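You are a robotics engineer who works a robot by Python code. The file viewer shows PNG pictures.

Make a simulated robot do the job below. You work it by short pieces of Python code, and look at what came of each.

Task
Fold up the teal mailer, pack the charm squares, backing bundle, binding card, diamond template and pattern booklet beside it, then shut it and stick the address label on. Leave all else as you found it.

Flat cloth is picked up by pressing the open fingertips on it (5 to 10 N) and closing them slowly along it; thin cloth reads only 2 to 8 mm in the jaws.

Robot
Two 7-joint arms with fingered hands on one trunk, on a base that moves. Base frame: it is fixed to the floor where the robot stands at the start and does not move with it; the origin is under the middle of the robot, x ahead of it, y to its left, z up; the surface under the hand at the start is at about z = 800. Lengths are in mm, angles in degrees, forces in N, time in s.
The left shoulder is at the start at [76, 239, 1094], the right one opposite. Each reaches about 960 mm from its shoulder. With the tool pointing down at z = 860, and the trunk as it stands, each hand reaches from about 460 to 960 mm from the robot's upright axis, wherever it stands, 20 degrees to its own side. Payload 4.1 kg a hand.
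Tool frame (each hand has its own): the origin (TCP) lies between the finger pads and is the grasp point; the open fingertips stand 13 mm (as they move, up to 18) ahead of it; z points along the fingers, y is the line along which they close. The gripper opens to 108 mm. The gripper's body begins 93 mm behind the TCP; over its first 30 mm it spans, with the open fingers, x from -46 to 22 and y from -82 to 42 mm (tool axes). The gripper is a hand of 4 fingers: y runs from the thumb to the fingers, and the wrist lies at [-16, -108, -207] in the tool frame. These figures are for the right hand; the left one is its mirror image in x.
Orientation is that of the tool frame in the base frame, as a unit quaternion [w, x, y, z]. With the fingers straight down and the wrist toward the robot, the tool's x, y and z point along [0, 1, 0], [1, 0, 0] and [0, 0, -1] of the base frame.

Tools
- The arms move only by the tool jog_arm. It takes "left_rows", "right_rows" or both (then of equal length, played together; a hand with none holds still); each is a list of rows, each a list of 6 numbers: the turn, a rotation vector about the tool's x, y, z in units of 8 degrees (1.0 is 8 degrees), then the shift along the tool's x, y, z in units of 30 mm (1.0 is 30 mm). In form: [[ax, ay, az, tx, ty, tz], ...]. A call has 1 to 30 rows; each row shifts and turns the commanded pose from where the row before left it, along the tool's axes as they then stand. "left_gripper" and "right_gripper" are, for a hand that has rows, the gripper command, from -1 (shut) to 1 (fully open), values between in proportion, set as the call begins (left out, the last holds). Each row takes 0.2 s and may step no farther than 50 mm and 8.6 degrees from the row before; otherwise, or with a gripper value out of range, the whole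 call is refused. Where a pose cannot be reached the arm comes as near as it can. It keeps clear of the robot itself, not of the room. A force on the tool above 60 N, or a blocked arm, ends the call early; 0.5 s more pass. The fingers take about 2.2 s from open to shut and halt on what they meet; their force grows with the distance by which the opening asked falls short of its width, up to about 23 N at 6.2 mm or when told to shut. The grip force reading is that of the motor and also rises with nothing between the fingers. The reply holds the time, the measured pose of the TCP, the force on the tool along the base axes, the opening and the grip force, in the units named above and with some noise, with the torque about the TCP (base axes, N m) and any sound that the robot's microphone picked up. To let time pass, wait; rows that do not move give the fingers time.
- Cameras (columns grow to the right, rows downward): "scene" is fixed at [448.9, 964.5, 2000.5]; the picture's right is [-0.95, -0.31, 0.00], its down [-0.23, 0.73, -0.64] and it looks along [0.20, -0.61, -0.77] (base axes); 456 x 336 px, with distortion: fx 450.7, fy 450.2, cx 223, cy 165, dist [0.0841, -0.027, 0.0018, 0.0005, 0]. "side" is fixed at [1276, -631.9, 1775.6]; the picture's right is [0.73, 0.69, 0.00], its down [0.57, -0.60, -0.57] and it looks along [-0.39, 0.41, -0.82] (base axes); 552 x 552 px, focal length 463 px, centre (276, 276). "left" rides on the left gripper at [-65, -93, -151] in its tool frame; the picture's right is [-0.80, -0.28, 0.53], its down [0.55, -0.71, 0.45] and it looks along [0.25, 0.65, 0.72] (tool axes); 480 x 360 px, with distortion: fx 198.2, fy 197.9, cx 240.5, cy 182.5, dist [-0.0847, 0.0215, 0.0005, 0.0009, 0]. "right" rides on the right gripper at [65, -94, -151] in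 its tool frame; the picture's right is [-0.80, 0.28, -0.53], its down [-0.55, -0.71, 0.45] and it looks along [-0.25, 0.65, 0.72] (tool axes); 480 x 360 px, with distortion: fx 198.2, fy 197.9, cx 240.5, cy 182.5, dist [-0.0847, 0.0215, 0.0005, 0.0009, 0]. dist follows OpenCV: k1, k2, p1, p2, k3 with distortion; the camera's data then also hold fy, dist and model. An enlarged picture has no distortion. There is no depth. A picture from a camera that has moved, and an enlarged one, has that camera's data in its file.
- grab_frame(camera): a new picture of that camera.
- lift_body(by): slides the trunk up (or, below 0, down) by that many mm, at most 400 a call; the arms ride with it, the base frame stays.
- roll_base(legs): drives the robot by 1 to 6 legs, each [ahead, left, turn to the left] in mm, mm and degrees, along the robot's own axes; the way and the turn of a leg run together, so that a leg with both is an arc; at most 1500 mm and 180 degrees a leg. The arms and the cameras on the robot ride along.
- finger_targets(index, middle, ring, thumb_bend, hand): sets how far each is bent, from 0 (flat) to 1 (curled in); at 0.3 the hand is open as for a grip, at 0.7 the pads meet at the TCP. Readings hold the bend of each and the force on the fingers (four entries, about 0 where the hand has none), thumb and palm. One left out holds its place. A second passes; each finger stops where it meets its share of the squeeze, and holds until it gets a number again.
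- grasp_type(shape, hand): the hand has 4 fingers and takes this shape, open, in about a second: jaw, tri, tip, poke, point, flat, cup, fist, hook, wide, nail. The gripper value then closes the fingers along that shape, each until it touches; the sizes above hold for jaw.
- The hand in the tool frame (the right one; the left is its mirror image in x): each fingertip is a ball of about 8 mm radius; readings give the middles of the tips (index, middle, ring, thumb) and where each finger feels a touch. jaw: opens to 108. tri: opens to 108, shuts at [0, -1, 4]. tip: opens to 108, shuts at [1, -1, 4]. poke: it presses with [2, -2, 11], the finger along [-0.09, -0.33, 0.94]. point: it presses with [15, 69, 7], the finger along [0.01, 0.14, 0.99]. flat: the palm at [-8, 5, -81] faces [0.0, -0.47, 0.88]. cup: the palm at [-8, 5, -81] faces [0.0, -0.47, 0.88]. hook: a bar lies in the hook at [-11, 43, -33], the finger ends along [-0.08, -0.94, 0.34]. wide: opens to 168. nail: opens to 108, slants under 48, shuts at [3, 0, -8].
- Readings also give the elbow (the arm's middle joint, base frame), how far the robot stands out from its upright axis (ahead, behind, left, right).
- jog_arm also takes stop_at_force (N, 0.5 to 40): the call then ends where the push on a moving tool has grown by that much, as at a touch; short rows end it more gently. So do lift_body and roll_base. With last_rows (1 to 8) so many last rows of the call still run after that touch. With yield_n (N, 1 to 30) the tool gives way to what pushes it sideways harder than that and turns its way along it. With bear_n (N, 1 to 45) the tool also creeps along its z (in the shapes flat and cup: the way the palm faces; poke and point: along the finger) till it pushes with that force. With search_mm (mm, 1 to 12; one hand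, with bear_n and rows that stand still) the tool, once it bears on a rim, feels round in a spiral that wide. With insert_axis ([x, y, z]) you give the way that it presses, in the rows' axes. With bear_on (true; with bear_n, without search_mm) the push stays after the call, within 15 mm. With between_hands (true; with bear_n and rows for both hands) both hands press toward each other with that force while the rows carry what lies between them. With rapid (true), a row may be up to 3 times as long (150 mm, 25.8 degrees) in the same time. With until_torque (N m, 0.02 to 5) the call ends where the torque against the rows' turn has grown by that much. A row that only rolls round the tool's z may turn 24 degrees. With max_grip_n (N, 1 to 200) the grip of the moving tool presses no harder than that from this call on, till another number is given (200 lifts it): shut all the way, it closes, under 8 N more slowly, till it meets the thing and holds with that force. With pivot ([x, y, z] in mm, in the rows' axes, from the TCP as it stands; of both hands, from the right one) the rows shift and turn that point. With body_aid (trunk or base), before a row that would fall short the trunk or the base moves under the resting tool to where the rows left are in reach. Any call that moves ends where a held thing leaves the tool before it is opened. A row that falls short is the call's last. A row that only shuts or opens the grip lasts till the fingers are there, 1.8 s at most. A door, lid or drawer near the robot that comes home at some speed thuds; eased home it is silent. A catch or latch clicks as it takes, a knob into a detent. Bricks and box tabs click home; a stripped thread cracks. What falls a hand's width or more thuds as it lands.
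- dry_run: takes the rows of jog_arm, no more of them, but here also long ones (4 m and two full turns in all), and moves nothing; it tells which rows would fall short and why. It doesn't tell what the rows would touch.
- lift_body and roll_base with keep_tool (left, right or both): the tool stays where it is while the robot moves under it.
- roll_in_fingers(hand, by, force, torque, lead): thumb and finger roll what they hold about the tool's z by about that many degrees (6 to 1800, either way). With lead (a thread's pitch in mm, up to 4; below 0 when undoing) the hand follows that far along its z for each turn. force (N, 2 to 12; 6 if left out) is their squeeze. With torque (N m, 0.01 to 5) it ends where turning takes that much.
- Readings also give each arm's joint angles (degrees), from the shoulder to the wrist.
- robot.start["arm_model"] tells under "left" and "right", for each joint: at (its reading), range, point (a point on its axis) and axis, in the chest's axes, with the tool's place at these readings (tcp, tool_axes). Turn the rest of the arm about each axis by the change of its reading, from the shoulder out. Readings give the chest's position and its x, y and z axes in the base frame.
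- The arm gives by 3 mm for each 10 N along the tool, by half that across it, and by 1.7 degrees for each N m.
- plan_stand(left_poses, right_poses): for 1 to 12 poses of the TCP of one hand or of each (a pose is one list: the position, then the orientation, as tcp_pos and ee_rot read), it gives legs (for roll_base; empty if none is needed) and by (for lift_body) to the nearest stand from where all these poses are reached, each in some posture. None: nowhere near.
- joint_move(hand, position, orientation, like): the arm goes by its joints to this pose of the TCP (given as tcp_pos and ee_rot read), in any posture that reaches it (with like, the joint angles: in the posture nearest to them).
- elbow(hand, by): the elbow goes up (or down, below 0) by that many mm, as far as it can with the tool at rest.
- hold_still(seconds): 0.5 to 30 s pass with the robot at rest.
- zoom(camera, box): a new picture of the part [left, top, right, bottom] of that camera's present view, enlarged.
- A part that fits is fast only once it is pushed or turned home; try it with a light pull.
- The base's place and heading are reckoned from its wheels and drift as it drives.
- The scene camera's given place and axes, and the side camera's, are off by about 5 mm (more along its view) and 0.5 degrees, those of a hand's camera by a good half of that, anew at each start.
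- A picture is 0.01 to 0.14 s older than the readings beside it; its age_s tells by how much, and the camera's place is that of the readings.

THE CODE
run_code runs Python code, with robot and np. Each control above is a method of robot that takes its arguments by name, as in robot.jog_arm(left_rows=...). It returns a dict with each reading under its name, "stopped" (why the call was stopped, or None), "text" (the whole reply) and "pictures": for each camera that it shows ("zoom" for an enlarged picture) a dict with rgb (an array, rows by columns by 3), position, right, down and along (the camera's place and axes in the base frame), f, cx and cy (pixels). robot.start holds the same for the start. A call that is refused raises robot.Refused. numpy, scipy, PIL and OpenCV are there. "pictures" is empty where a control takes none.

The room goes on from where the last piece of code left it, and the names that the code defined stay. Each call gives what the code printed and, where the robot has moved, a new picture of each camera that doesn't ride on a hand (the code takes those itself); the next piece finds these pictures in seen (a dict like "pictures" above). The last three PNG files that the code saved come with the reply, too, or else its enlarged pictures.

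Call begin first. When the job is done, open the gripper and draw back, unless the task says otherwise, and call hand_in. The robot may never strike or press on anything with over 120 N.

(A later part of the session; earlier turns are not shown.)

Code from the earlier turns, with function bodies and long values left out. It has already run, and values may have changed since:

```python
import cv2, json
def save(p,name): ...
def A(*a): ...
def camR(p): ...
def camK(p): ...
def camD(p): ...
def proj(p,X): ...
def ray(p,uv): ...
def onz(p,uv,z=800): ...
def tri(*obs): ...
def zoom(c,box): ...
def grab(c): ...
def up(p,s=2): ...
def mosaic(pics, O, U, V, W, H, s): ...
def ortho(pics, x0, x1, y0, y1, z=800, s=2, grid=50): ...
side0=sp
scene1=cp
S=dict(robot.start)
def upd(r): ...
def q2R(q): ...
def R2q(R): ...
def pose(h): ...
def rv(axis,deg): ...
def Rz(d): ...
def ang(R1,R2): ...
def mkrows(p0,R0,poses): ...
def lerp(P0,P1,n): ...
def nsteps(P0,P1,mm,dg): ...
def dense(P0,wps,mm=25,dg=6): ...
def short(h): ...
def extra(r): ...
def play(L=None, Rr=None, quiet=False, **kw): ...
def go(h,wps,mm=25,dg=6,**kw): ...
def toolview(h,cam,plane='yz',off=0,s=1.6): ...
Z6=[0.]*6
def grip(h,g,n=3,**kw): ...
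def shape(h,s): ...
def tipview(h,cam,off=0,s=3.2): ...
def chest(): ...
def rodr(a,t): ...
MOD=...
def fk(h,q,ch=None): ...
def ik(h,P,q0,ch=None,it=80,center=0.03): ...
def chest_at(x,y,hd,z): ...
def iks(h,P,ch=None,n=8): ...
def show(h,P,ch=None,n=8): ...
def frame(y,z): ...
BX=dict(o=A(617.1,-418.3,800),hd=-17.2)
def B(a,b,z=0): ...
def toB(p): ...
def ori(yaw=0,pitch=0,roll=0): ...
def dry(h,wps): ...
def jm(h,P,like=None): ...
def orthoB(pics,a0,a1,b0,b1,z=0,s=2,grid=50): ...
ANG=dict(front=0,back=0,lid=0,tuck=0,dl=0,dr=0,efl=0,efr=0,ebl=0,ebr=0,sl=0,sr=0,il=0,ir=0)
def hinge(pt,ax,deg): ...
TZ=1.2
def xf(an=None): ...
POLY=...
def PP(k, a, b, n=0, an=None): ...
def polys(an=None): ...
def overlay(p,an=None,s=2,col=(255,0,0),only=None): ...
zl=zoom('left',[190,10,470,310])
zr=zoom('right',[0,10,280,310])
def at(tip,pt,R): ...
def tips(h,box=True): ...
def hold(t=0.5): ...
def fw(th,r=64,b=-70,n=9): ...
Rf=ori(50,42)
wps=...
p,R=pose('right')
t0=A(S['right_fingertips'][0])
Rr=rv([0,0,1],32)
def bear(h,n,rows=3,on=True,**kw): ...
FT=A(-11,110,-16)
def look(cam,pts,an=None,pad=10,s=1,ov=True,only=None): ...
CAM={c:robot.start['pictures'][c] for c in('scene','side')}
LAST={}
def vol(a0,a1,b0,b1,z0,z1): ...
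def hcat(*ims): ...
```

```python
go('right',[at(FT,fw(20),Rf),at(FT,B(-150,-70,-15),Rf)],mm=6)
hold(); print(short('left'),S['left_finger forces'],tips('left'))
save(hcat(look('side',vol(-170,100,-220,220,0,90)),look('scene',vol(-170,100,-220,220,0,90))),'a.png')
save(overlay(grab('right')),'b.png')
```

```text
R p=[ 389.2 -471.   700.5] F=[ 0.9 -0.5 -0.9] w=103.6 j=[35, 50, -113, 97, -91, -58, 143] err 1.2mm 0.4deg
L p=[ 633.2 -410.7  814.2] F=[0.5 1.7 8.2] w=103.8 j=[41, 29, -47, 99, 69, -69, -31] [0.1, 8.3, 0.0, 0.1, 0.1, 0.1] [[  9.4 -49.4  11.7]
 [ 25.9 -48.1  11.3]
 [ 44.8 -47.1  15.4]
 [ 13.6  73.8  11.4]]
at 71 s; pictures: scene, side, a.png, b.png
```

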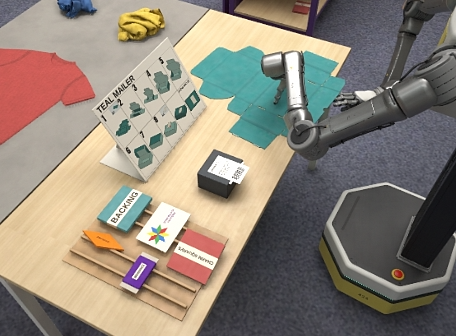

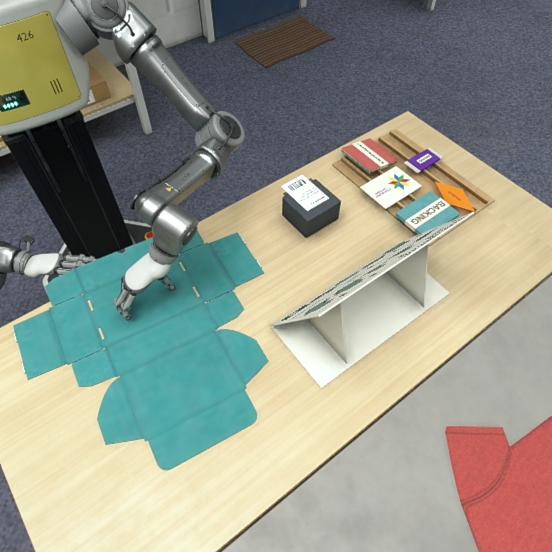

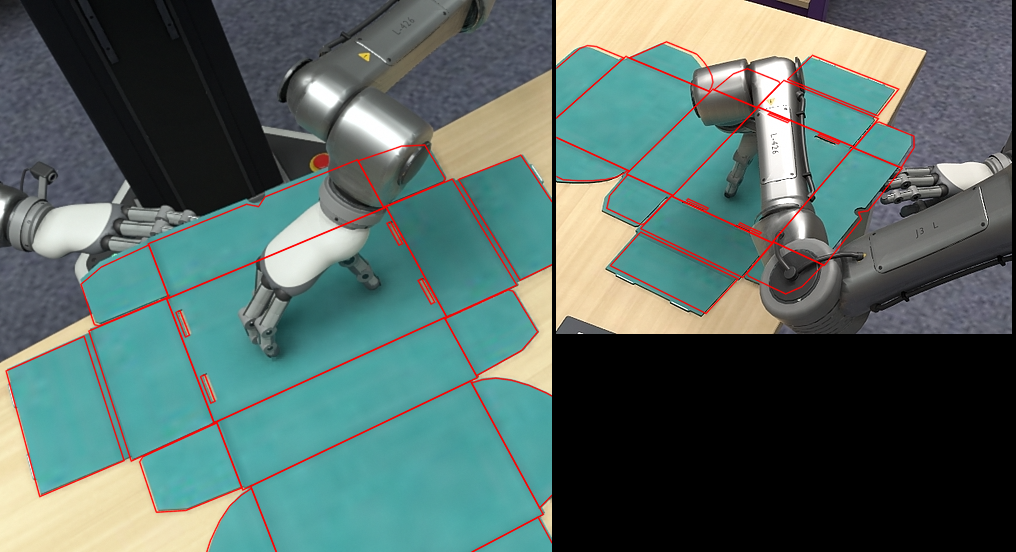

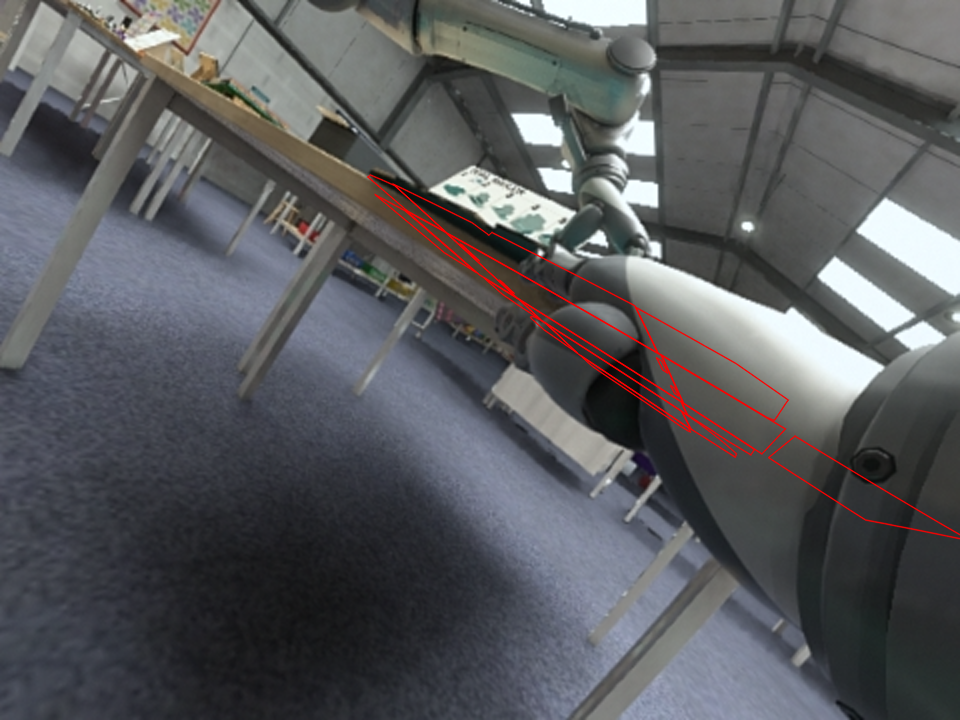

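```python
go('left',(B(10,10,30),ori(-85)),mm=10,quiet=True)
grip('left',0.9); 
go('left',(B(-28,0,22),ori(-90,-1.5)),mm=10,quiet=True)
go('left',(B(-28,0,14),ori(-90,-1.5)),mm=4,quiet=True)
bear('left',18,8); print(tips('left'))
def Fb(h): return A(S[h+'_contact_force'])@Rz(BX['hd'])
for th in (15,30,45,60,75,90):
    pit=42 if th<=45 else 42-(th-45)*17/45
    go('right',at(FT,fw(th,b=-50),ori(50,pit)),mm=6,quiet=True); hold(); print(th,Fb('right'),S['right_finger forces'],Fb('left'),S['left_finger forces'])
print(tips('right'))
save(hcat(look('side',vol(-170,100,-220,220,0,90),dict(front=90)),look('scene',vol(-170,100,-220,220,0,90),dict(front=90))),'a.png')
```

```text
L p=[ 592.4 -410.9  814.2] F=[-1.1  5.8 18.9] w=101.8 j=[40, 30, -49, 105, 70, -71, -32] [0.1, 18.5, 0.1, 0.0, 0.1, 0.1]
[[-36.2 -58.3  11. ]
 [-19.3 -58.9  10.9]
 [  0.2 -59.5  14.9]
 [-20.3  58.7  12.1]]
15 [-1.4 -0.8 -4.5] [0.0, 0.3, 4.0, 0.0, 0.1, 0.0] [-0.1  4.1 16.6] [0.0, 16.6, 0.1, 0.0, 0.1, 0.0]
30 [-3.4 -0.8 -4.5] [0.0, 0.0, 4.7, 0.0, 0.1, 0.0] [-1.   0.4 16.6] [0.0, 16.4, 0.0, 0.1, 0.9, 0.1]
45 [-2.7 -0.6 -4.5] [0.0, 0.0, 5.0, 0.1, 0.0, 0.1] [ 0.6 -2.3 17.8] [0.0, 17.4, 0.0, 0.0, 0.6, 0.0]
60 [-3.8  1.5 -1.9] [0.0, 0.0, 3.8, 0.0, 0.0, 0.1] [ 1.7 -3.2 17.9] [0.1, 17.0, 0.1, 0.0, 0.5, 0.1]
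75 [-4.   0.8 -1.7] [0.0, 0.0, 3.4, 0.0, 0.1, 0.0] [ 1.8 -3.4 17.2] [0.1, 16.7, 0.0, 0.1, 0.5, 0.0]
90 [-3.1 -0.5 -0.8] [0.1, 0.0, 3.8, 0.0, 0.0, 0.0] [ 1.9 -3.6 17.5] [0.0, 16.4, 0.1, 0.0, 1.0, 0.0]
[[-116.5  -43.6   70.3]
 [ -91.3  -50.3   70.3]
 [ -79.4  -74.1   70.6]
 [-148.4  -78.    53.2]]
at 88 s; pictures: scene, side, a.png
```

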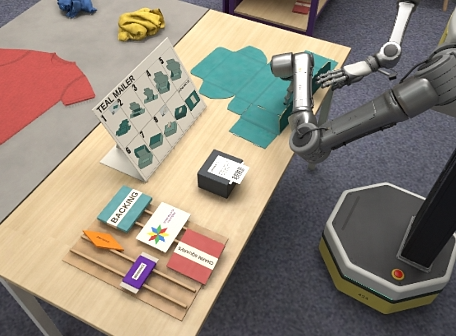

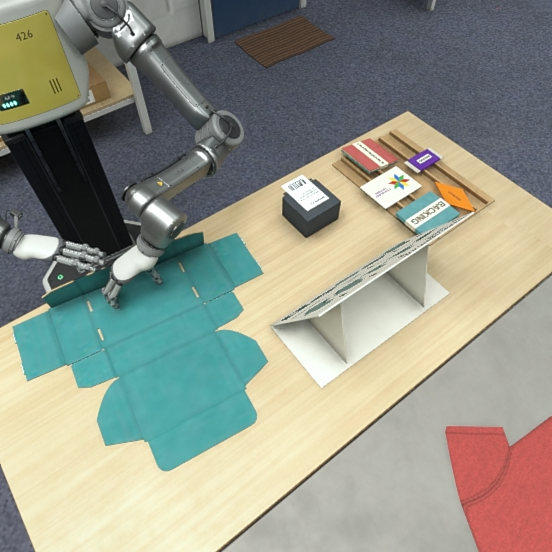

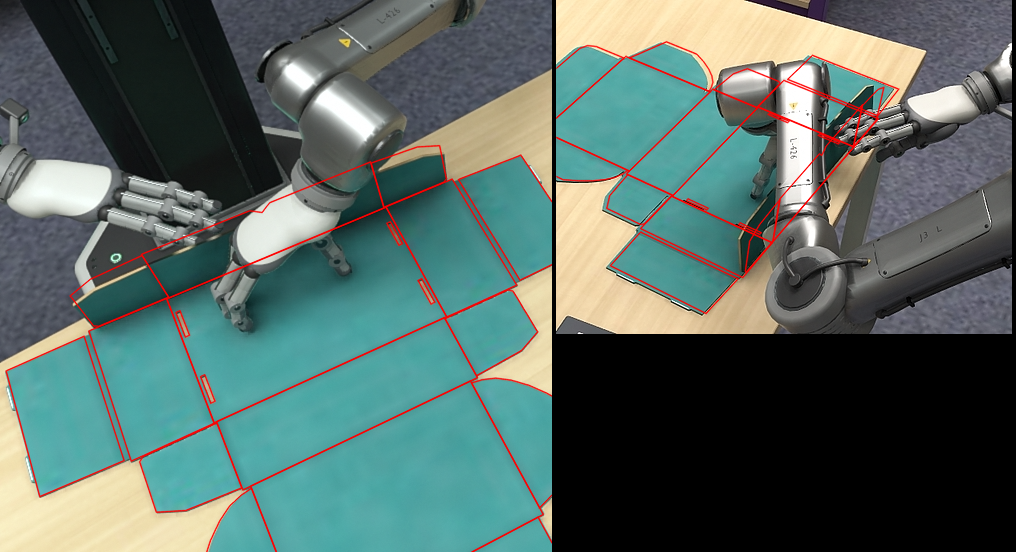

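```python
from scipy.ndimage import map_coordinates, gaussian_filter
def gradim(p):
    if '_g' not in p:
        f=np.sqrt(p['rgb'].astype(float)); f=gaussian_filter(f,(1.2,1.2,0))
        p['_g']=(np.gradient(f,axis=1),np.gradient(f,axis=0))
    return p['_g']
FREE={'front':[0,1,4,5],'back':[],'lid':[],'tuck':[0,1,2,3,4,5,6],'floor':[]}
for s in 'lr': FREE.update({'d'+s:list(range(8)),'ef'+s:[0,2,3,4],'eb'+s:[0,2,3,4],'s'+s:[0,1,2],'i'+s:[0,1,2]})
def escore(pics,an,keys):
    P=polys(an); tot=0;n=0
    A0=[];D0=[]
    for k in keys:
        X=P[k]
        for i in FREE[k]:
            a,b=X[i],X[(i+1)%len(X)]; m=max(2,int(np.linalg.norm(b-a)/4))
            A0.append(np.linspace(a,b,m)); D0.append(np.tile((b-a)/np.linalg.norm(b-a),(m,1)))
    A0=np.vstack(A0);D0=np.vstack(D0)
    for p in pics:
        gx,gy=gradim(p); uv=proj(p,A0); d=proj(p,A0+D0)-uv; d/=np.linalg.norm(d,axis=1,keepdims=True)+1e-9
        v=0
        for c in range(3):
            v=v+(map_coordinates(gx[...,c],uv[:,::-1].T,order=1)*-d[:,1]+map_coordinates(gy[...,c],uv[:,::-1].T,order=1)*d[:,0])**2
        tot+=np.minimum(np.sqrt(v),.6).mean()
    return tot/len(pics)
def fitang(pics,name,keys,lo,hi,st=1,setit=True):
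    xs=np.arange(lo,hi+.1,st); sc=np.array([escore(pics,{name:x},keys) for x in xs]); i=sc.argmax()
    if setit: ANG[name]=float(xs[i])
    return name,float(xs[i]),round(float(sc[i]),2),round(float(np.median(sc)),2)
print(fitang([LAST['side'],LAST['scene']],'front',['front','efl','efr'],0,150))
go('right',at(FT,B(-190,-70,66),ori(50,25)),mm=8); hold(1)
V=vol(-170,100,-220,220,0,90)
look('side',V);look('scene',V)
print(fitang([LAST['side'],LAST['scene']],'front',['front','efl','efr'],0,150))
hold(8);look('side',V);look('scene',V)
print(fitang([LAST['side'],LAST['scene']],'front',['front','efl','efr'],0,150))
save(hcat(overlay(LAST['side'],s=1),overlay(LAST['scene'],s=1)),'a.png')
```

```text
('front', 102.0, 0.42, 0.3)
R p=[ 333.5 -469.9  804.8] F=[ 1.1  1.5 -0.6] w=103.6 j=[41, 62, -119, 131, -63, -54, 109] err 1.4mm 0.2deg
('front', 68.0, 0.44, 0.25)
('front', 68.0, 0.44, 0.25)
at 100 s; pictures: scene, side, a.png
```

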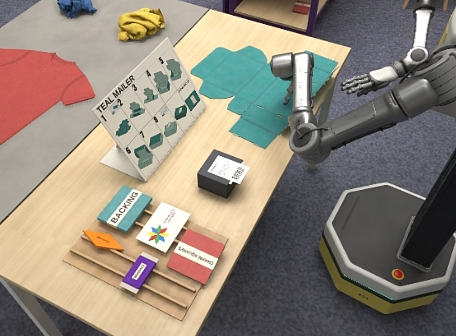

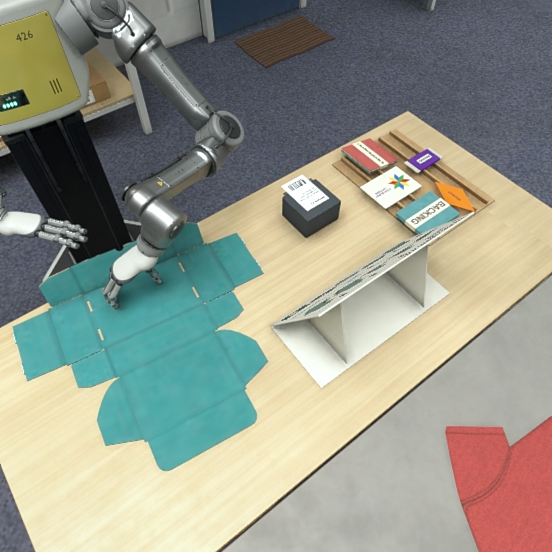

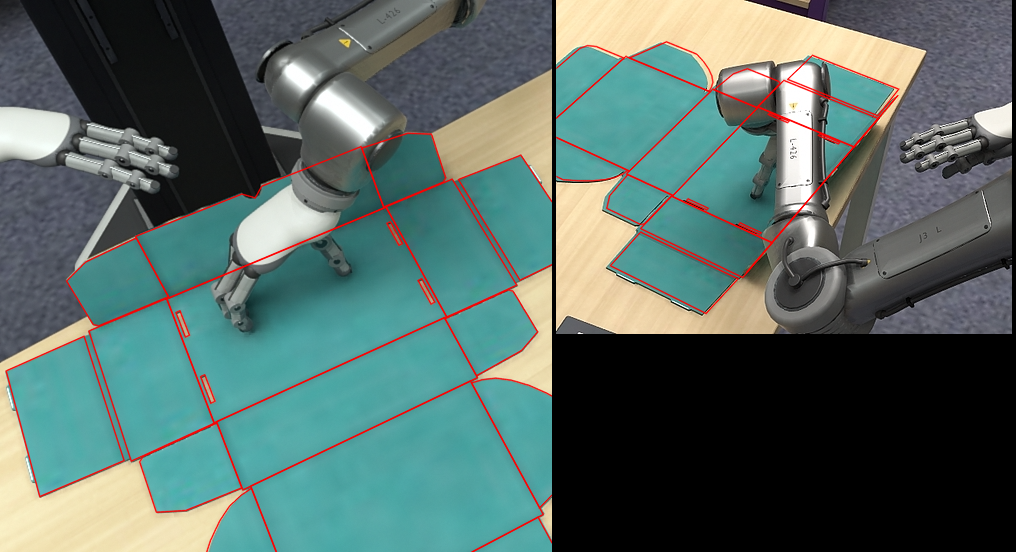

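```python
def press(h,a,b,R,n=15,z0=26,z1=15,first=None):
    w=[(B(a,b,z0),R)]
    if first: w=first+w
    go(h,w,mm=15,quiet=True); go(h,(B(a,b,z1),R),mm=4,quiet=True); bear(h,n,6)
def rise(h,dz,mm=12,**kw):
    p,R=pose(h); return go(h,(p+A(0,0,dz),R),mm=mm,**kw)
rise('left',14,quiet=True)
press('left',15,0,ori(-90,-2.5),14)
RT=A(-35,101,-21)
for th in (70,90,105,115,123):
    go('right',at(RT,fw(th,r=62,b=-45),ori(50,22)),mm=6,quiet=True); hold(); print(th,Fb('right'),S['right_finger forces'],Fb('left'))
def fitboth(name,keys,lo,hi,V,**kw):
    look('side',V,ov=False);look('scene',V,ov=False)
    print(fitang([LAST['side'],LAST['scene']],name,keys,lo,hi,**kw))
def showboth(n='a.png'): save(hcat(overlay(LAST['side'],s=1),overlay(LAST['scene'],s=1)),n)
fitboth('front',['front','efl','efr'],90,150,V)
go('right',at(FT,B(-170,-70,66),ori(50,25)),mm=8); hold(.5)
fitboth('front',['front','efl','efr'],60,120,V); showboth()
```

```text
L p=[ 632.8 -424.6  816.4] F=[-3.3  3.6 13.4] w=102.3 j=[44, 27, -49, 96, 72, -71, -35] [0.0, 13.5, 0.1, 0.0, 0.0, 0.0]
70 [-1.2 -0.3 -0.2] [0.1, 0.0, 1.0, 0.0, 0.0, 0.0] [-2.   1.8 12.1]
90 [-2.1  1.2  0.1] [0.0, 0.0, 2.1, 0.0, 0.0, 0.0] [-2.5  1.6 15.3]
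105 [-3.5 -0.1 -0.7] [0.0, 0.0, 2.5, 0.0, 0.1, 0.0] [-2.3  1.  14.1]
115 [-2.7 -0.1 -0.1] [0.0, 0.0, 2.8, 0.1, 0.0, 0.0] [-2.2  1.6 13. ]
123 [-3.2  2.1  1.3] [0.0, 0.0, 3.3, 0.1, 0.0, 0.0] [-1.7  1.1 13.9]
('front', 127.0, 0.45, 0.31)
R p=[ 350.6 -476.7  803.8] F=[ 0.6 -0.1  0. ] w=103.6 j=[41, 63, -116, 129, -61, -51, 110] err 1.5mm 1.1deg
('front', 86.0, 0.46, 0.3)
at 119 s; pictures: scene, side, a.png
```

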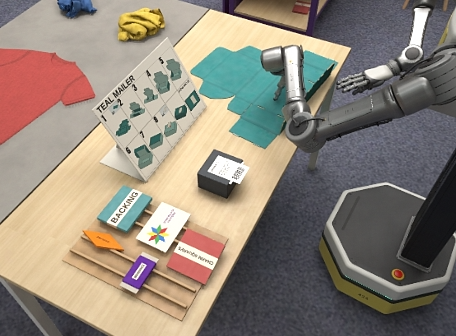

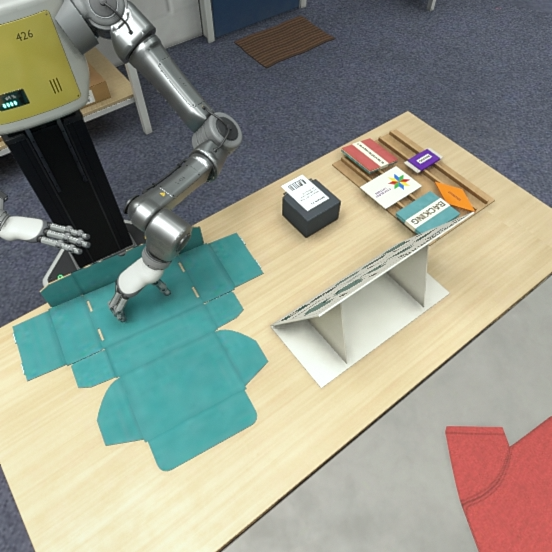

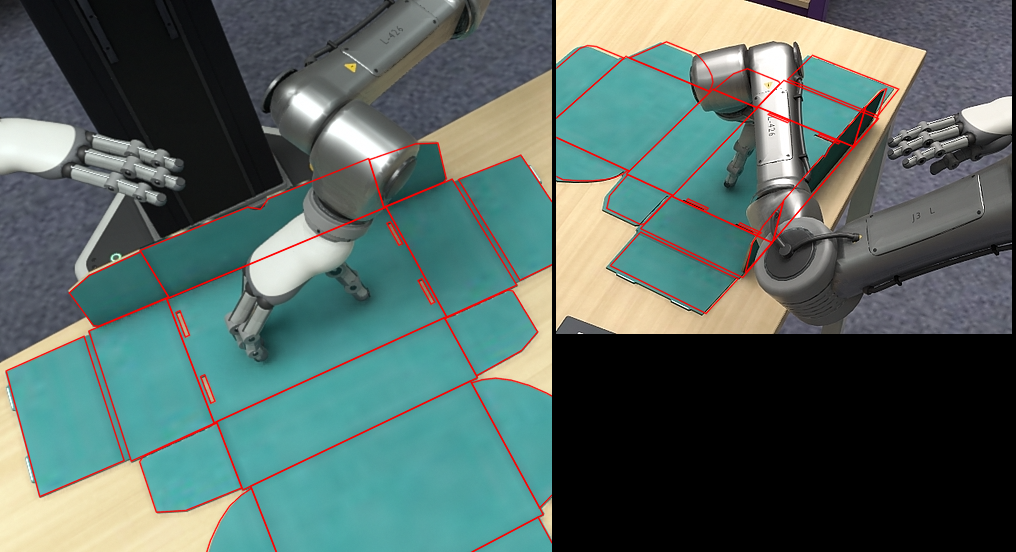

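```python
go('right',[at(RT,fw(th,r=62,b=-45),ori(50,22)) for th in (90,105,115,122,127)],mm=6); hold(); print(Fb('right'))
fitboth('front',['front','efl','efr'],100,150,V)
go('right',at(FT,B(-170,-70,66),ori(50,25)),mm=8); hold(.5)
fitboth('front',['front','efl','efr'],60,120,V); showboth()
go('right',at(FT,B(-170,-200,200),ori(60,10)))
```

```text
R p=[ 462.4 -459.7  800.6] F=[-3.4  1.1  1.5] w=103.6 j=[52, 56, -112, 122, -44, -45, 108] err 3.6mm 1.0deg
[-3.5  0.6 -0.5]
('front', 128.0, 0.48, 0.32)
R p=[ 351.8 -477.   806.2] F=[-0.1 -0.5 -0.8] w=103.6 j=[41, 63, -116, 130, -61, -50, 110] err 1.4mm 0.5deg
('front', 90.0, 0.45, 0.31)
R p=[ 311.  -622.4  965.3] F=[-0.6  0.8 -1. ] w=103.6 j=[69, 111, -118, 144, -53, 2, 111] err 1.3mm 0.4deg
at 131 s; pictures: scene, side, a.png
```

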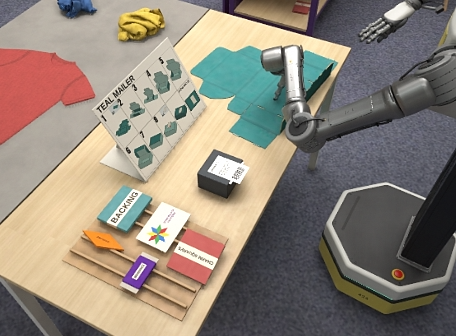

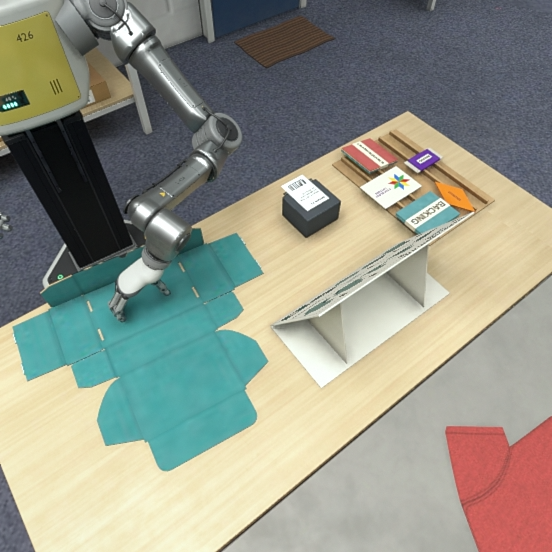

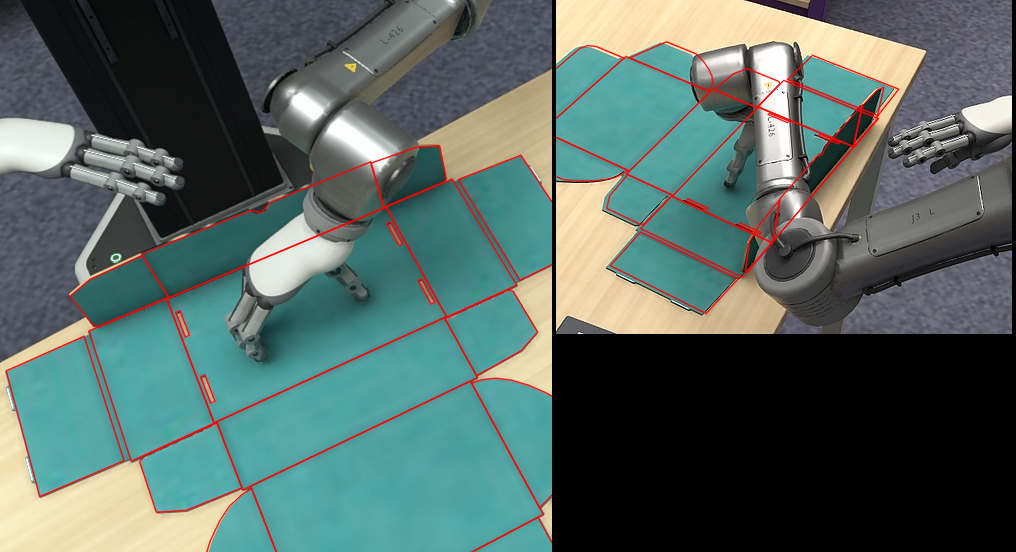

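```python
ANG['front']=89
go('right',(B(0,-260,200),ori(55,5)))
shape('right','nail'); grip('right',-0.2,7); print(S['right_fingertips'])
TH=A(S['right_fingertips'][3]); Rn=ori(55,7)
print(dry('right',[at(TH,B(200,-186,60),Rn),at(TH,B(200,-186,10),Rn),at(TH,B(218,-161,10),Rn)]))
go('right',[at(TH,B(200,-186,60),Rn)])
go('right',[at(TH,B(200,-186,20),Rn)],mm=10)
go('right',[at(TH,B(200,-186,4),Rn)],mm=2,stop_at_force=2.5); print(tips('right'))
bear('right',3,4,on=False); print(tips('right'))
save(hcat(look('side',vol(170,260,-230,-130,0,40),ov=False),look('right',vol(170,260,-230,-130,0,40),ov=False)),'a.png')
```

```text
R p=[ 544.  -665.   997.6] F=[-0.3  0.2 -0.1] w=103.6 j=[86, 85, -105, 110, -61, 22, 149] err 4.0mm 0.4deg
[[1.3, 28.8, -7.8], [-8.9, -3.5, -51.2], [-27.0, -8.1, -59.6], [-1.4, -29.7, -8.8]]
every row is in reach
right fingertips at the last pose, as now bent (base frame): [[822.0, -599.0, 816.0], [798.0, -630.0, 855.0], [805.0, -647.0, 864.0], [777.0, -636.0, 810.0]]
R p=[ 775.8 -635.5  854.1] F=[ 0.3 -0.2  0.1] w=43.4 j=[68, 45, -90, 56, -42, 29, 121] err 2.2mm 0.5deg
R p=[ 778.8 -634.9  816.2] F=[ 0.5 -0.1  0.8] w=43.4 j=[64, 41, -87, 50, -40, 30, 115] err 1.8mm 0.5deg
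  !! stopped in row 8 (right hand): the force on the tool changed by as much as was asked; the commanded pose now lies on the row's line, as far along as the tool got []
R p=[ 779.2 -636.   804.4] F=[0.3 0.5 1.9] w=43.1 j=[63, 40, -87, 49, -40, 30, 114] err 5.7mm 0.5deg
[[ 232.3 -136.5   15.6]
 [ 219.5 -172.9   54.8]
 [ 231.3 -187.7   62.7]
 [ 201.5 -186.     9.6]]
R p=[ 779.1 -636.1  803.9] F=[ 0.  -0.1  1.8] w=43.1 j=[63, 40, -87, 48, -40, 30, 114] [0.0, 0.1, 0.0, 0.0, 1.8, 0.0]
[[ 232.3 -136.6   15.1]
 [ 219.5 -173.    54.3]
 [ 231.2 -187.9   62.2]
 [ 201.5 -186.1    9.1]]
at 145 s; pictures: scene, side, a.png
```

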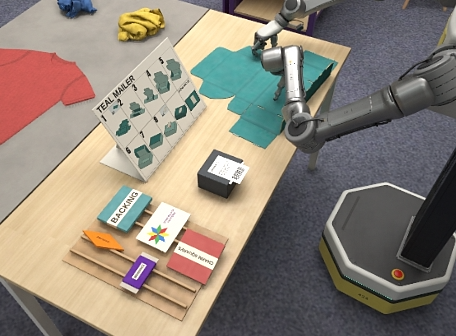

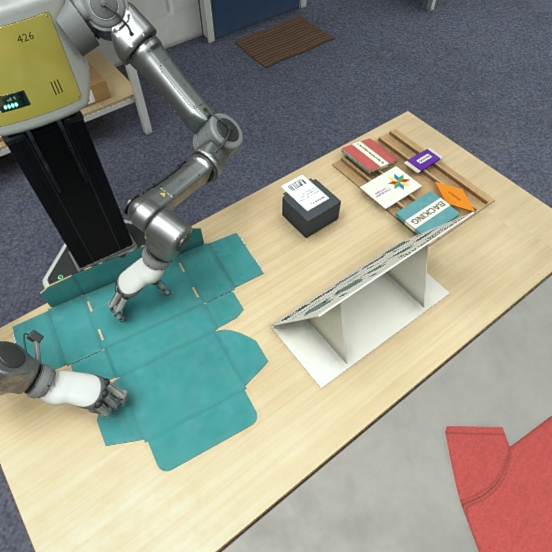

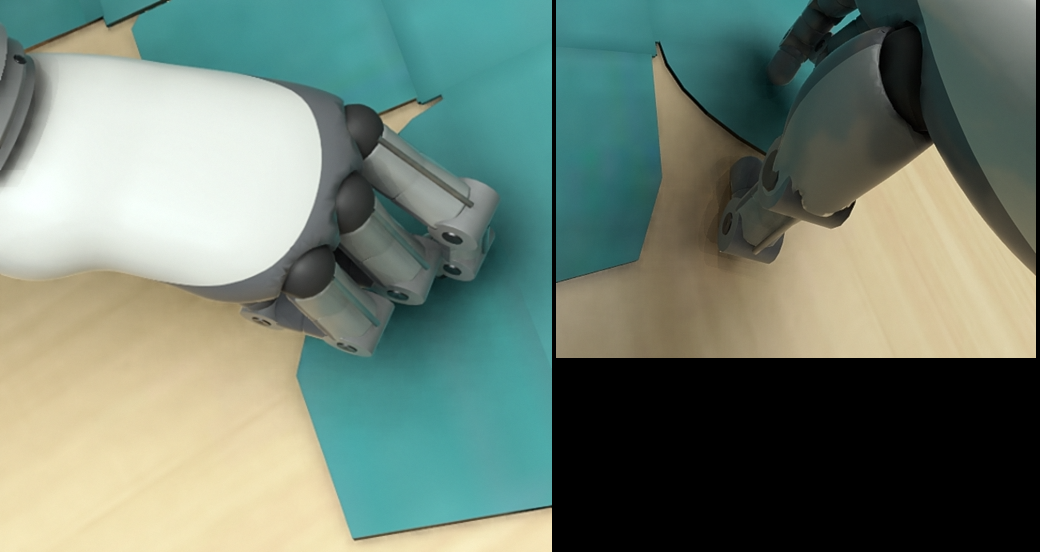

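```python
d=Rz(BX['hd'])@A(.577,.817,0)
def nudge(h,v,n=2,**kw):
    R=pose(h)[1]; row=[0,0,0]+[float(x) for x in R.T@A(v)/30/n]
    r=upd(robot.jog_arm(**{h+'_rows':[row]*n},**kw))
    if r['stopped'] or extra(r): print('  !!',r['stopped'],extra(r))
    return r
nudge('right',A(0,0,-0.6))
for k in range(7):
    nudge('right',d*3,2); print(k,tips('right')[3],Fb('right'),S['right_finger forces'])
save(hcat(look('side',vol(170,260,-230,-130,0,40),ov=False),look('right',vol(170,260,-230,-130,0,40),ov=False)),'a.png')
```

```text
0 [ 201.2 -185.9    8.8] [-2.  -1.3  6.5] [0.0, 0.0, 0.0, 0.0, 5.9, 0.0]
1 [ 202.9 -181.9    9.6] [-0.2 -2.6  5.3] [0.1, 0.0, 0.0, 0.0, 5.3, 0.1]
2 [ 204.6 -178.3    8.9] [-0.5 -1.6  5.5] [0.0, 0.1, 0.0, 0.0, 5.0, 0.0]
3 [ 206.4 -175.9    9.2] [-0.4 -1.5  4.7] [0.0, 0.0, 0.0, 0.0, 4.5, 0.0]
4 [ 208.4 -173.2    8.8] [-1.3 -2.2  4.1] [0.0, 0.0, 0.1, 0.0, 4.6, 0.1]
5 [ 208.3 -174.     9.1] [-2.5 -3.   5.5] [0.0, 0.0, 0.0, 0.0, 8.1, 0.0]
6 [ 210.2 -171.7   10.6] [-4.2 -4.2  6.9] [0.1, 0.0, 0.0, 0.0, 10.3, 0.0]
at 151 s; pictures: scene, side, a.png
```

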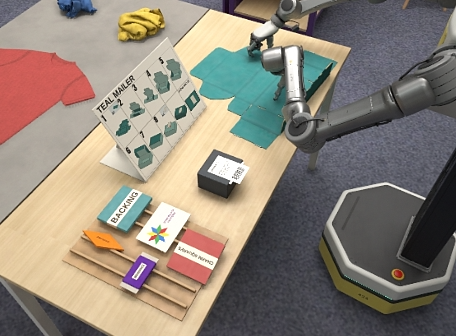

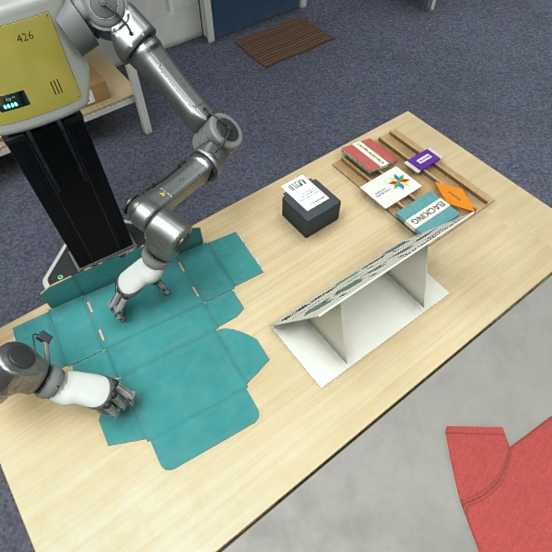

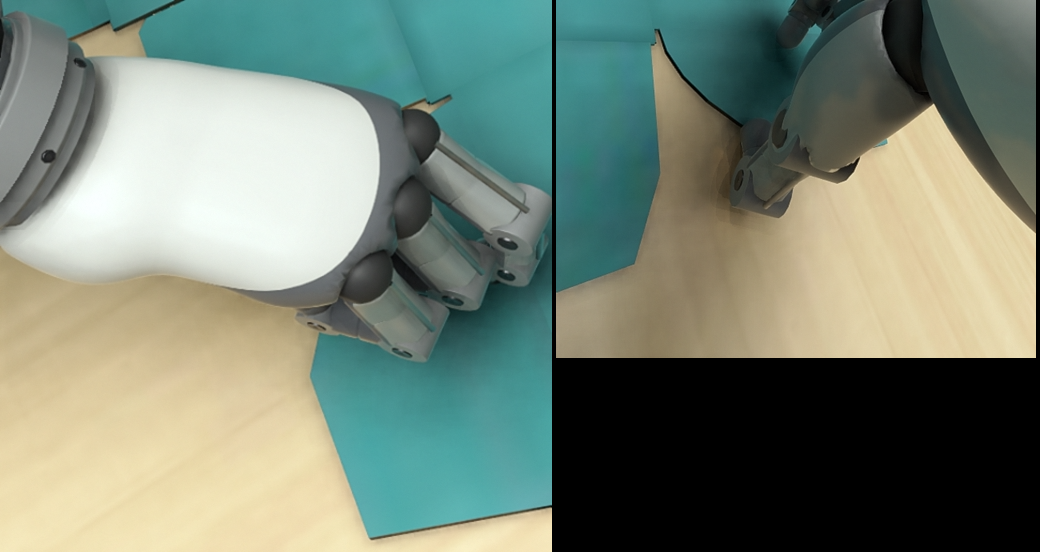

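```python
for k in range(3):
    nudge('right',A(0,0,4)+d*.7,2); print(k,tips('right')[3],Fb('right'),S['right_finger forces'])
save(hcat(look('side',vol(170,260,-230,-130,0,40),ov=False),look('right',vol(170,260,-230,-130,0,40),ov=False)),'a.png')
```

```text
0 [ 212.7 -167.1    9.6] [-0.4 -1.7 -0.8] [0.0, 0.0, 0.0, 0.0, 3.5, 0.0]
1 [ 211.8 -166.1   12.7] [-2.4 -2.5 -0.9] [0.0, 0.0, 0.0, 0.0, 2.5, 0.0]
2 [ 211.4 -164.7   18.3] [ 0.5 -0.3  0.6] [0.0, 0.0, 0.0, 0.0, 0.1, 0.1]
at 155 s; pictures: scene, side, a.png
```

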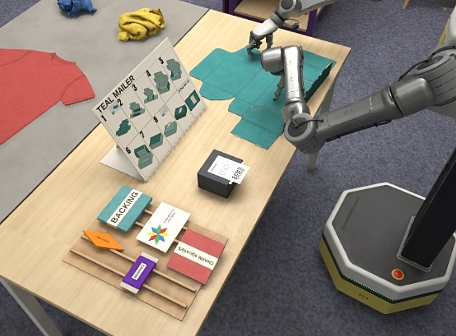

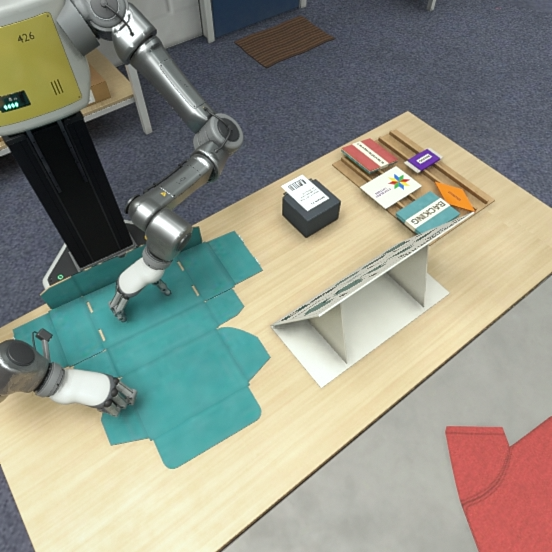

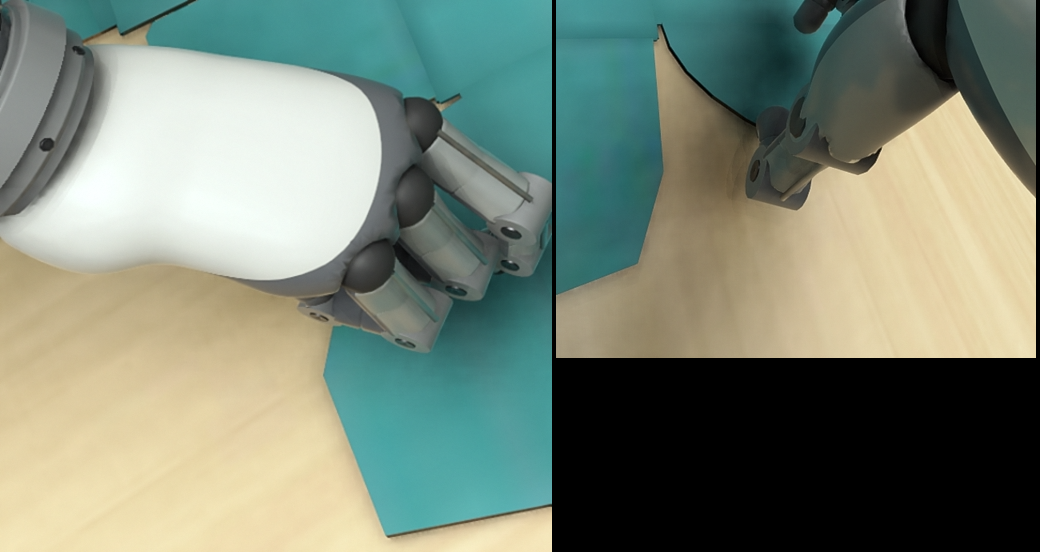

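```python
from scipy.optimize import minimize
rise('right',60,quiet=True); go('right',(B(60,-330,170),ori(70,10)),quiet=True)
rise('left',30,quiet=True); go('left',(B(0,120,170),ori(-50)),quiet=True)
def fitpose(pics,keys,an=None,rng=8,setit=True,rot=3):
    o0,h0=BX['o'].copy(),BX['hd']
    def f(x):
        BX['o']=o0+A(x[0],x[1],0); BX['hd']=h0+x[2]/4; return -escore(pics,an,keys)
    g=np.random.default_rng(0); c=[np.zeros(3)]+[g.uniform(-1,1,3)*A(rng,rng,rot*4) for _ in range(250)]
    c.sort(key=f); rs=[minimize(f,x,method='Nelder-Mead',options=dict(initial_simplex=np.vstack([x,x+1.5*np.eye(3)]),xatol=.1,fatol=1e-4)) for x in c[:5]]
    r=min(rs,key=lambda r:r.fun); f(r.x); out=(BX['o'].copy(),round(BX['hd'],2),round(-r.fun,3))
    if not setit: BX['o'],BX['hd']=o0,h0
    return out
FL=['sl','sr','il','ir','ebl','ebr','dl','dr','tuck']
a1=fitpose([side0[i] for i in range(9)],FL,setit=False,rng=4,rot=1); a2=fitpose(scene1,FL,setit=False,rng=8,rot=1); print(a1,a2)
OFF={'scene':a1[0]-a2[0],'side':A(0,0,0)}
def zoom(c,box):
    p=dict(robot.zoom(camera=c,box=[int(b) for b in box])['pictures']['zoom'])
    if c in OFF: p['position']=A(p['position'])+OFF[c]
    return p
VA=vol(-170,410,-300,300,0,0)
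look('side',VA,ov=False);look('scene',VA,ov=False)
print(fitpose([LAST['side'],LAST['scene']],FL)); showboth()
```

```text
(array([ 618.6, -418.1,  800. ]), np.float64(-17.24), np.float64(0.082)) (array([ 624. , -414.6,  800. ]), np.float64(-16.86), np.float64(0.104))
(array([ 621.2, -418.1,  800. ]), np.float64(-15.43), np.float64(0.511))
at 162 s; pictures: scene, side, a.png
```

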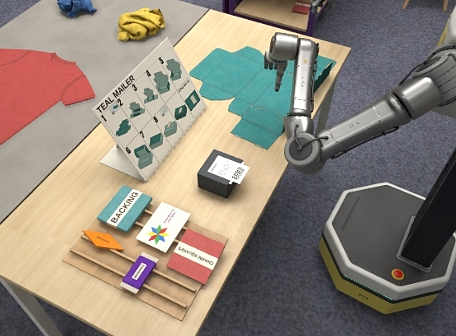

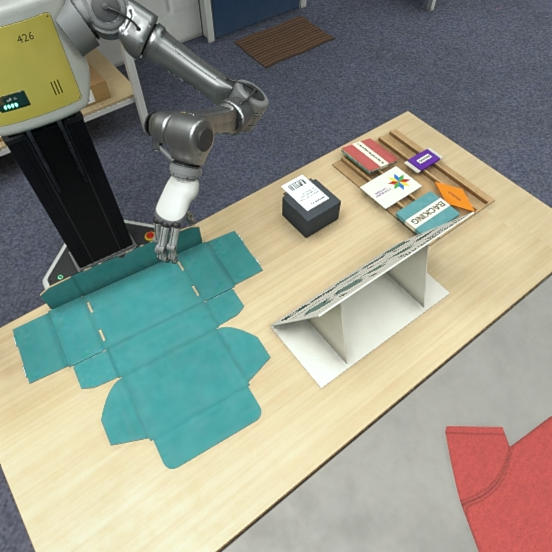

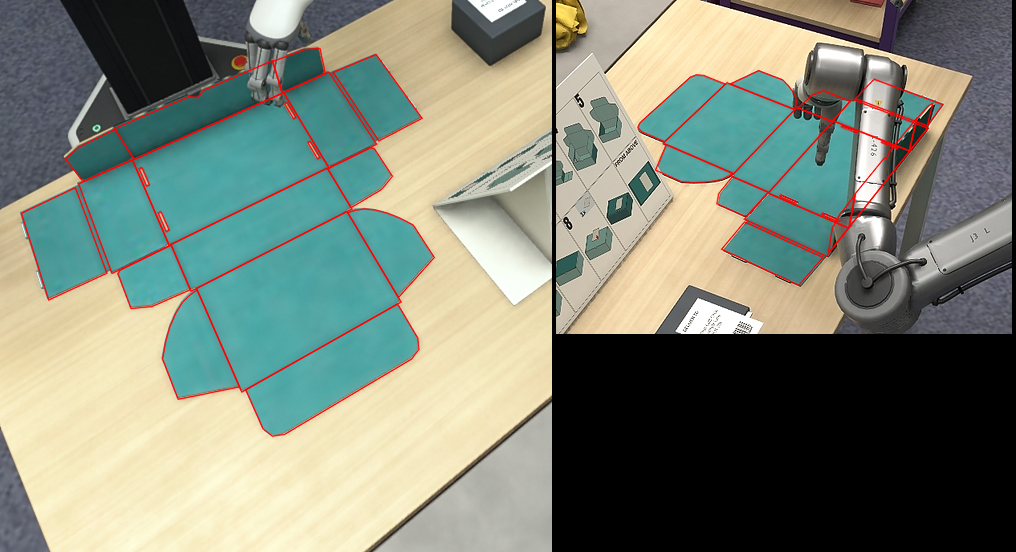

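```python
def bw(th,r=110,b=-85,n=9):
    t=np.radians(th); return B(84.5+r*np.cos(t)+n*np.sin(t),b,1+r*np.sin(t)-n*np.cos(t))
def best(h,P,ch,seeds=([40,40,-60,100,30,-60,20],[40,45,-65,80,-20,40,70],[25,28,-20,90,100,-65,-70])):
    o=[]
    for q0 in seeds:
        q,e,pts=ik(h,P,q0,ch,it=50)
        if e<3: o.append((min(np.minimum(q-MOD[h]['rng'][:,0],MOD[h]['rng'][:,1]-q)),q))
    return int(max(m for m,q in o)) if o else -1
PS=[('left',(B(-84.5,25,50),ori(0,0))),('left',(B(-60,25,160),ori(0,-5))),('right',at(FT,B(175,-80,35),ori(95,20))),('right',at(FT,bw(60),ori(105,25))),('right',at(FT,bw(130),ori(105,25))),('left',(B(-20,248,14),ori(-15)))]
for (aa,bb) in ((-565,-20),(-510,-60),(-470,-60),(-470,-120),(-510,-140)):
    for z in (1160,1224):
        c=B(aa,bb); ch=chest_at(c[0],c[1],-13,z); print(aa,bb,z,[best(h,P,ch) for h,P in PS])
print(toB(S['chest position']))
```

```text
-565 -20 1160 [8, 7, 26, 13, 45, 16]
-565 -20 1224 [13, 10, -1, -1, 44, 22]
-510 -60 1160 [-1, -1, 46, 37, 56, 9]
-510 -60 1224 [12, -1, 36, 31, 55, 16]
-470 -60 1160 [3, -1, 56, 44, 52, 4]
-470 -60 1224 [8, -1, 50, 42, 59, 11]
-470 -120 1160 [-1, -1, 60, 49, 51, 8]
-470 -120 1224 [3, -1, 50, 47, 58, 15]
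-510 -140 1160 [-1, -1, 46, 43, 60, 14]
-510 -140 1224 [5, -1, 42, 33, 61, 21]
[-569.   -31.4  426.9]
at 162 s; pictures: none, as the robot has not moved
```

```python
r=upd(robot.roll_base(legs=[[32,-25,0]])); r=upd(robot.lift_body(by=-20)); print(toB(S['chest position']))
shape('right','flat'); print(S['right_fingertips'])
print(dry('left',[(B(-84.5,25,140),ori(0,0)),(B(-84.5,25,52),ori(0,0)),(B(-60,25,165),ori(0,0))]))
print(dry('right',[at(FT,B(175,-260,100),ori(90,20)),at(FT,B(175,-260,35),ori(90,20)),at(FT,B(175,-80,35),ori(95,20))]))
grip('left',0.0,1)
go('left',(B(-84.5,25,140),ori(0,0)))
go('left',(B(-84.5,25,52),ori(0,0)),mm=15)
go('right',[at(FT,B(175,-270,100),ori(90,20)),at(FT,B(175,-260,35),ori(90,20))],mm=20); print(tips('right'))
save(hcat(overlay(grab('left'),s=1),overlay(grab('right'),s=1)),'a.png')
```

```text
[-536.5  -53.8  407.6]
[[12.0, 98.6, -21.4], [-11.9, 112.9, -18.3], [-35.1, 98.0, -17.6], [13.2, 48.8, -25.3]]
every row is in reach
left fingertips at the last pose, as now bent (base frame): [[625.0, -402.0, 963.0], [630.0, -384.0, 963.0], [635.0, -367.0, 967.0], [515.0, -356.0, 964.0]]
every row is in reach
right fingertips at the last pose, as now bent (base frame): [[743.0, -550.0, 835.0], [769.0, -540.0, 838.0], [789.0, -557.0, 833.0], [733.0, -596.0, 823.0]]
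L p=[ 547.  -374.9  942.3] F=[ 0.2  0.3 -0.1] w=54.7 j=[127, 28, -146, 144, 23, -55, 166] err 4.2mm 0.2deg
L p=[ 548.6 -367.2  851. ] F=[0.1 0.  0.5] w=54.7 j=[98, 34, -134, 139, 20, -74, 149] err 4.9mm 0.2deg
R p=[ 685.7 -807.7  783.1] F=[-0.6 -0.1  0.6] w=103.9 j=[58, 37, -117, 12, 14, 88, 52] err 2.1mm 0.2deg
[[ 152.8 -269.7   42.6]
 [ 178.3 -257.9   41.4]
 [ 200.9 -268.2   43.4]
 [ 151.9 -318.9   29.6]]
at 178 s; pictures: scene, side, a.png
```

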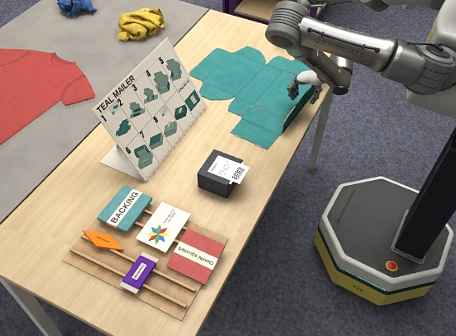

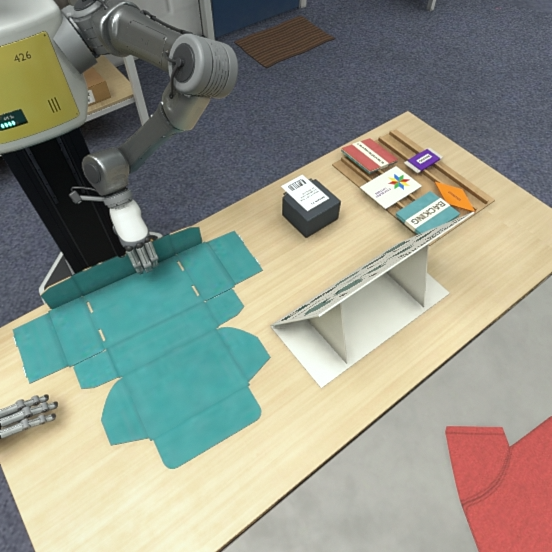

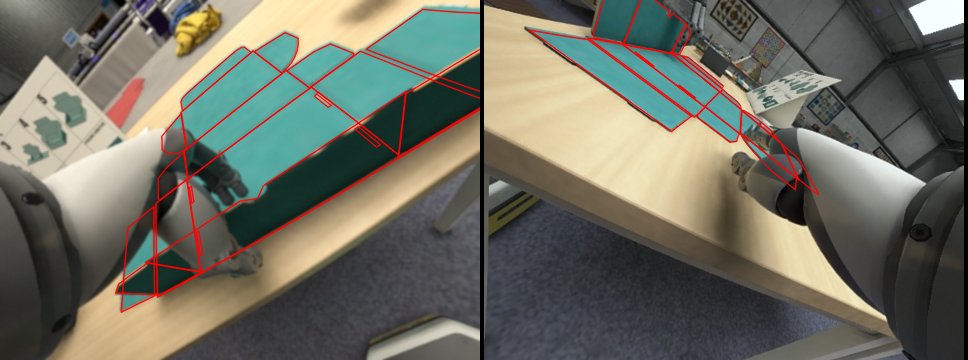

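```python
_play=play
def play(L=None,Rr=None,quiet=False,settle=True,**kw):
    r=_play(L,Rr,quiet=True,**kw)
    if settle: hold(.5)
    if not quiet:
        for h,ps in (('left',L),('right',Rr)):
            if ps: print(h[0].upper(),'box',toB(pose(h)[0]),'Fb',Fb(h),'w',S[h+'_gripper_width'],'j',np.round(S[h+'_joint angles']).astype(int).tolist(),'err %.1fmm %.1fdeg'%(np.linalg.norm(pose(h)[0]-ps[-1][0]),ang(pose(h)[1],ps[-1][1])))
    return r
hold(); go('left',(B(-85,25,50),ori(0,0)),mm=5)
grip('left',-1,8,max_grip_n=12); print(S['left_gripper_width'],S['left_finger forces'],Fb('left'))
go('left',[(B(-78,25,100),ori(0,-2)),(B(-58,25,160),ori(0,-4))],mm=8)
print(S['left_gripper_width'],S['left_finger forces'])
save(up(grab('right'),2),'a.png'); save(look('scene',vol(-170,410,-300,300,0,120),ov=False,s=2),'b.png')
```

```text
L box [-86.   23.5  50.4] Fb [ 0.3 -0.8 -0.4] w 54.7 j [97, 34, -133, 139, 20, -75, 148] err 1.8mm 0.2deg
0.6 [3.7, 3.6, 3.0, 0.0, 10.4, 0.0] [ 0.4 -0.8  0.3]
L box [-59.   25.7 159.4] Fb [ 0.2  0.4 -0.8] w 0.9 j [107, 47, -119, 143, 42, -69, 131] err 1.4mm 0.3deg
0.9 [4.3, 3.5, 2.7, 0.0, 10.3, 0.0]
at 188 s; pictures: scene, side, a.png, b.png
```

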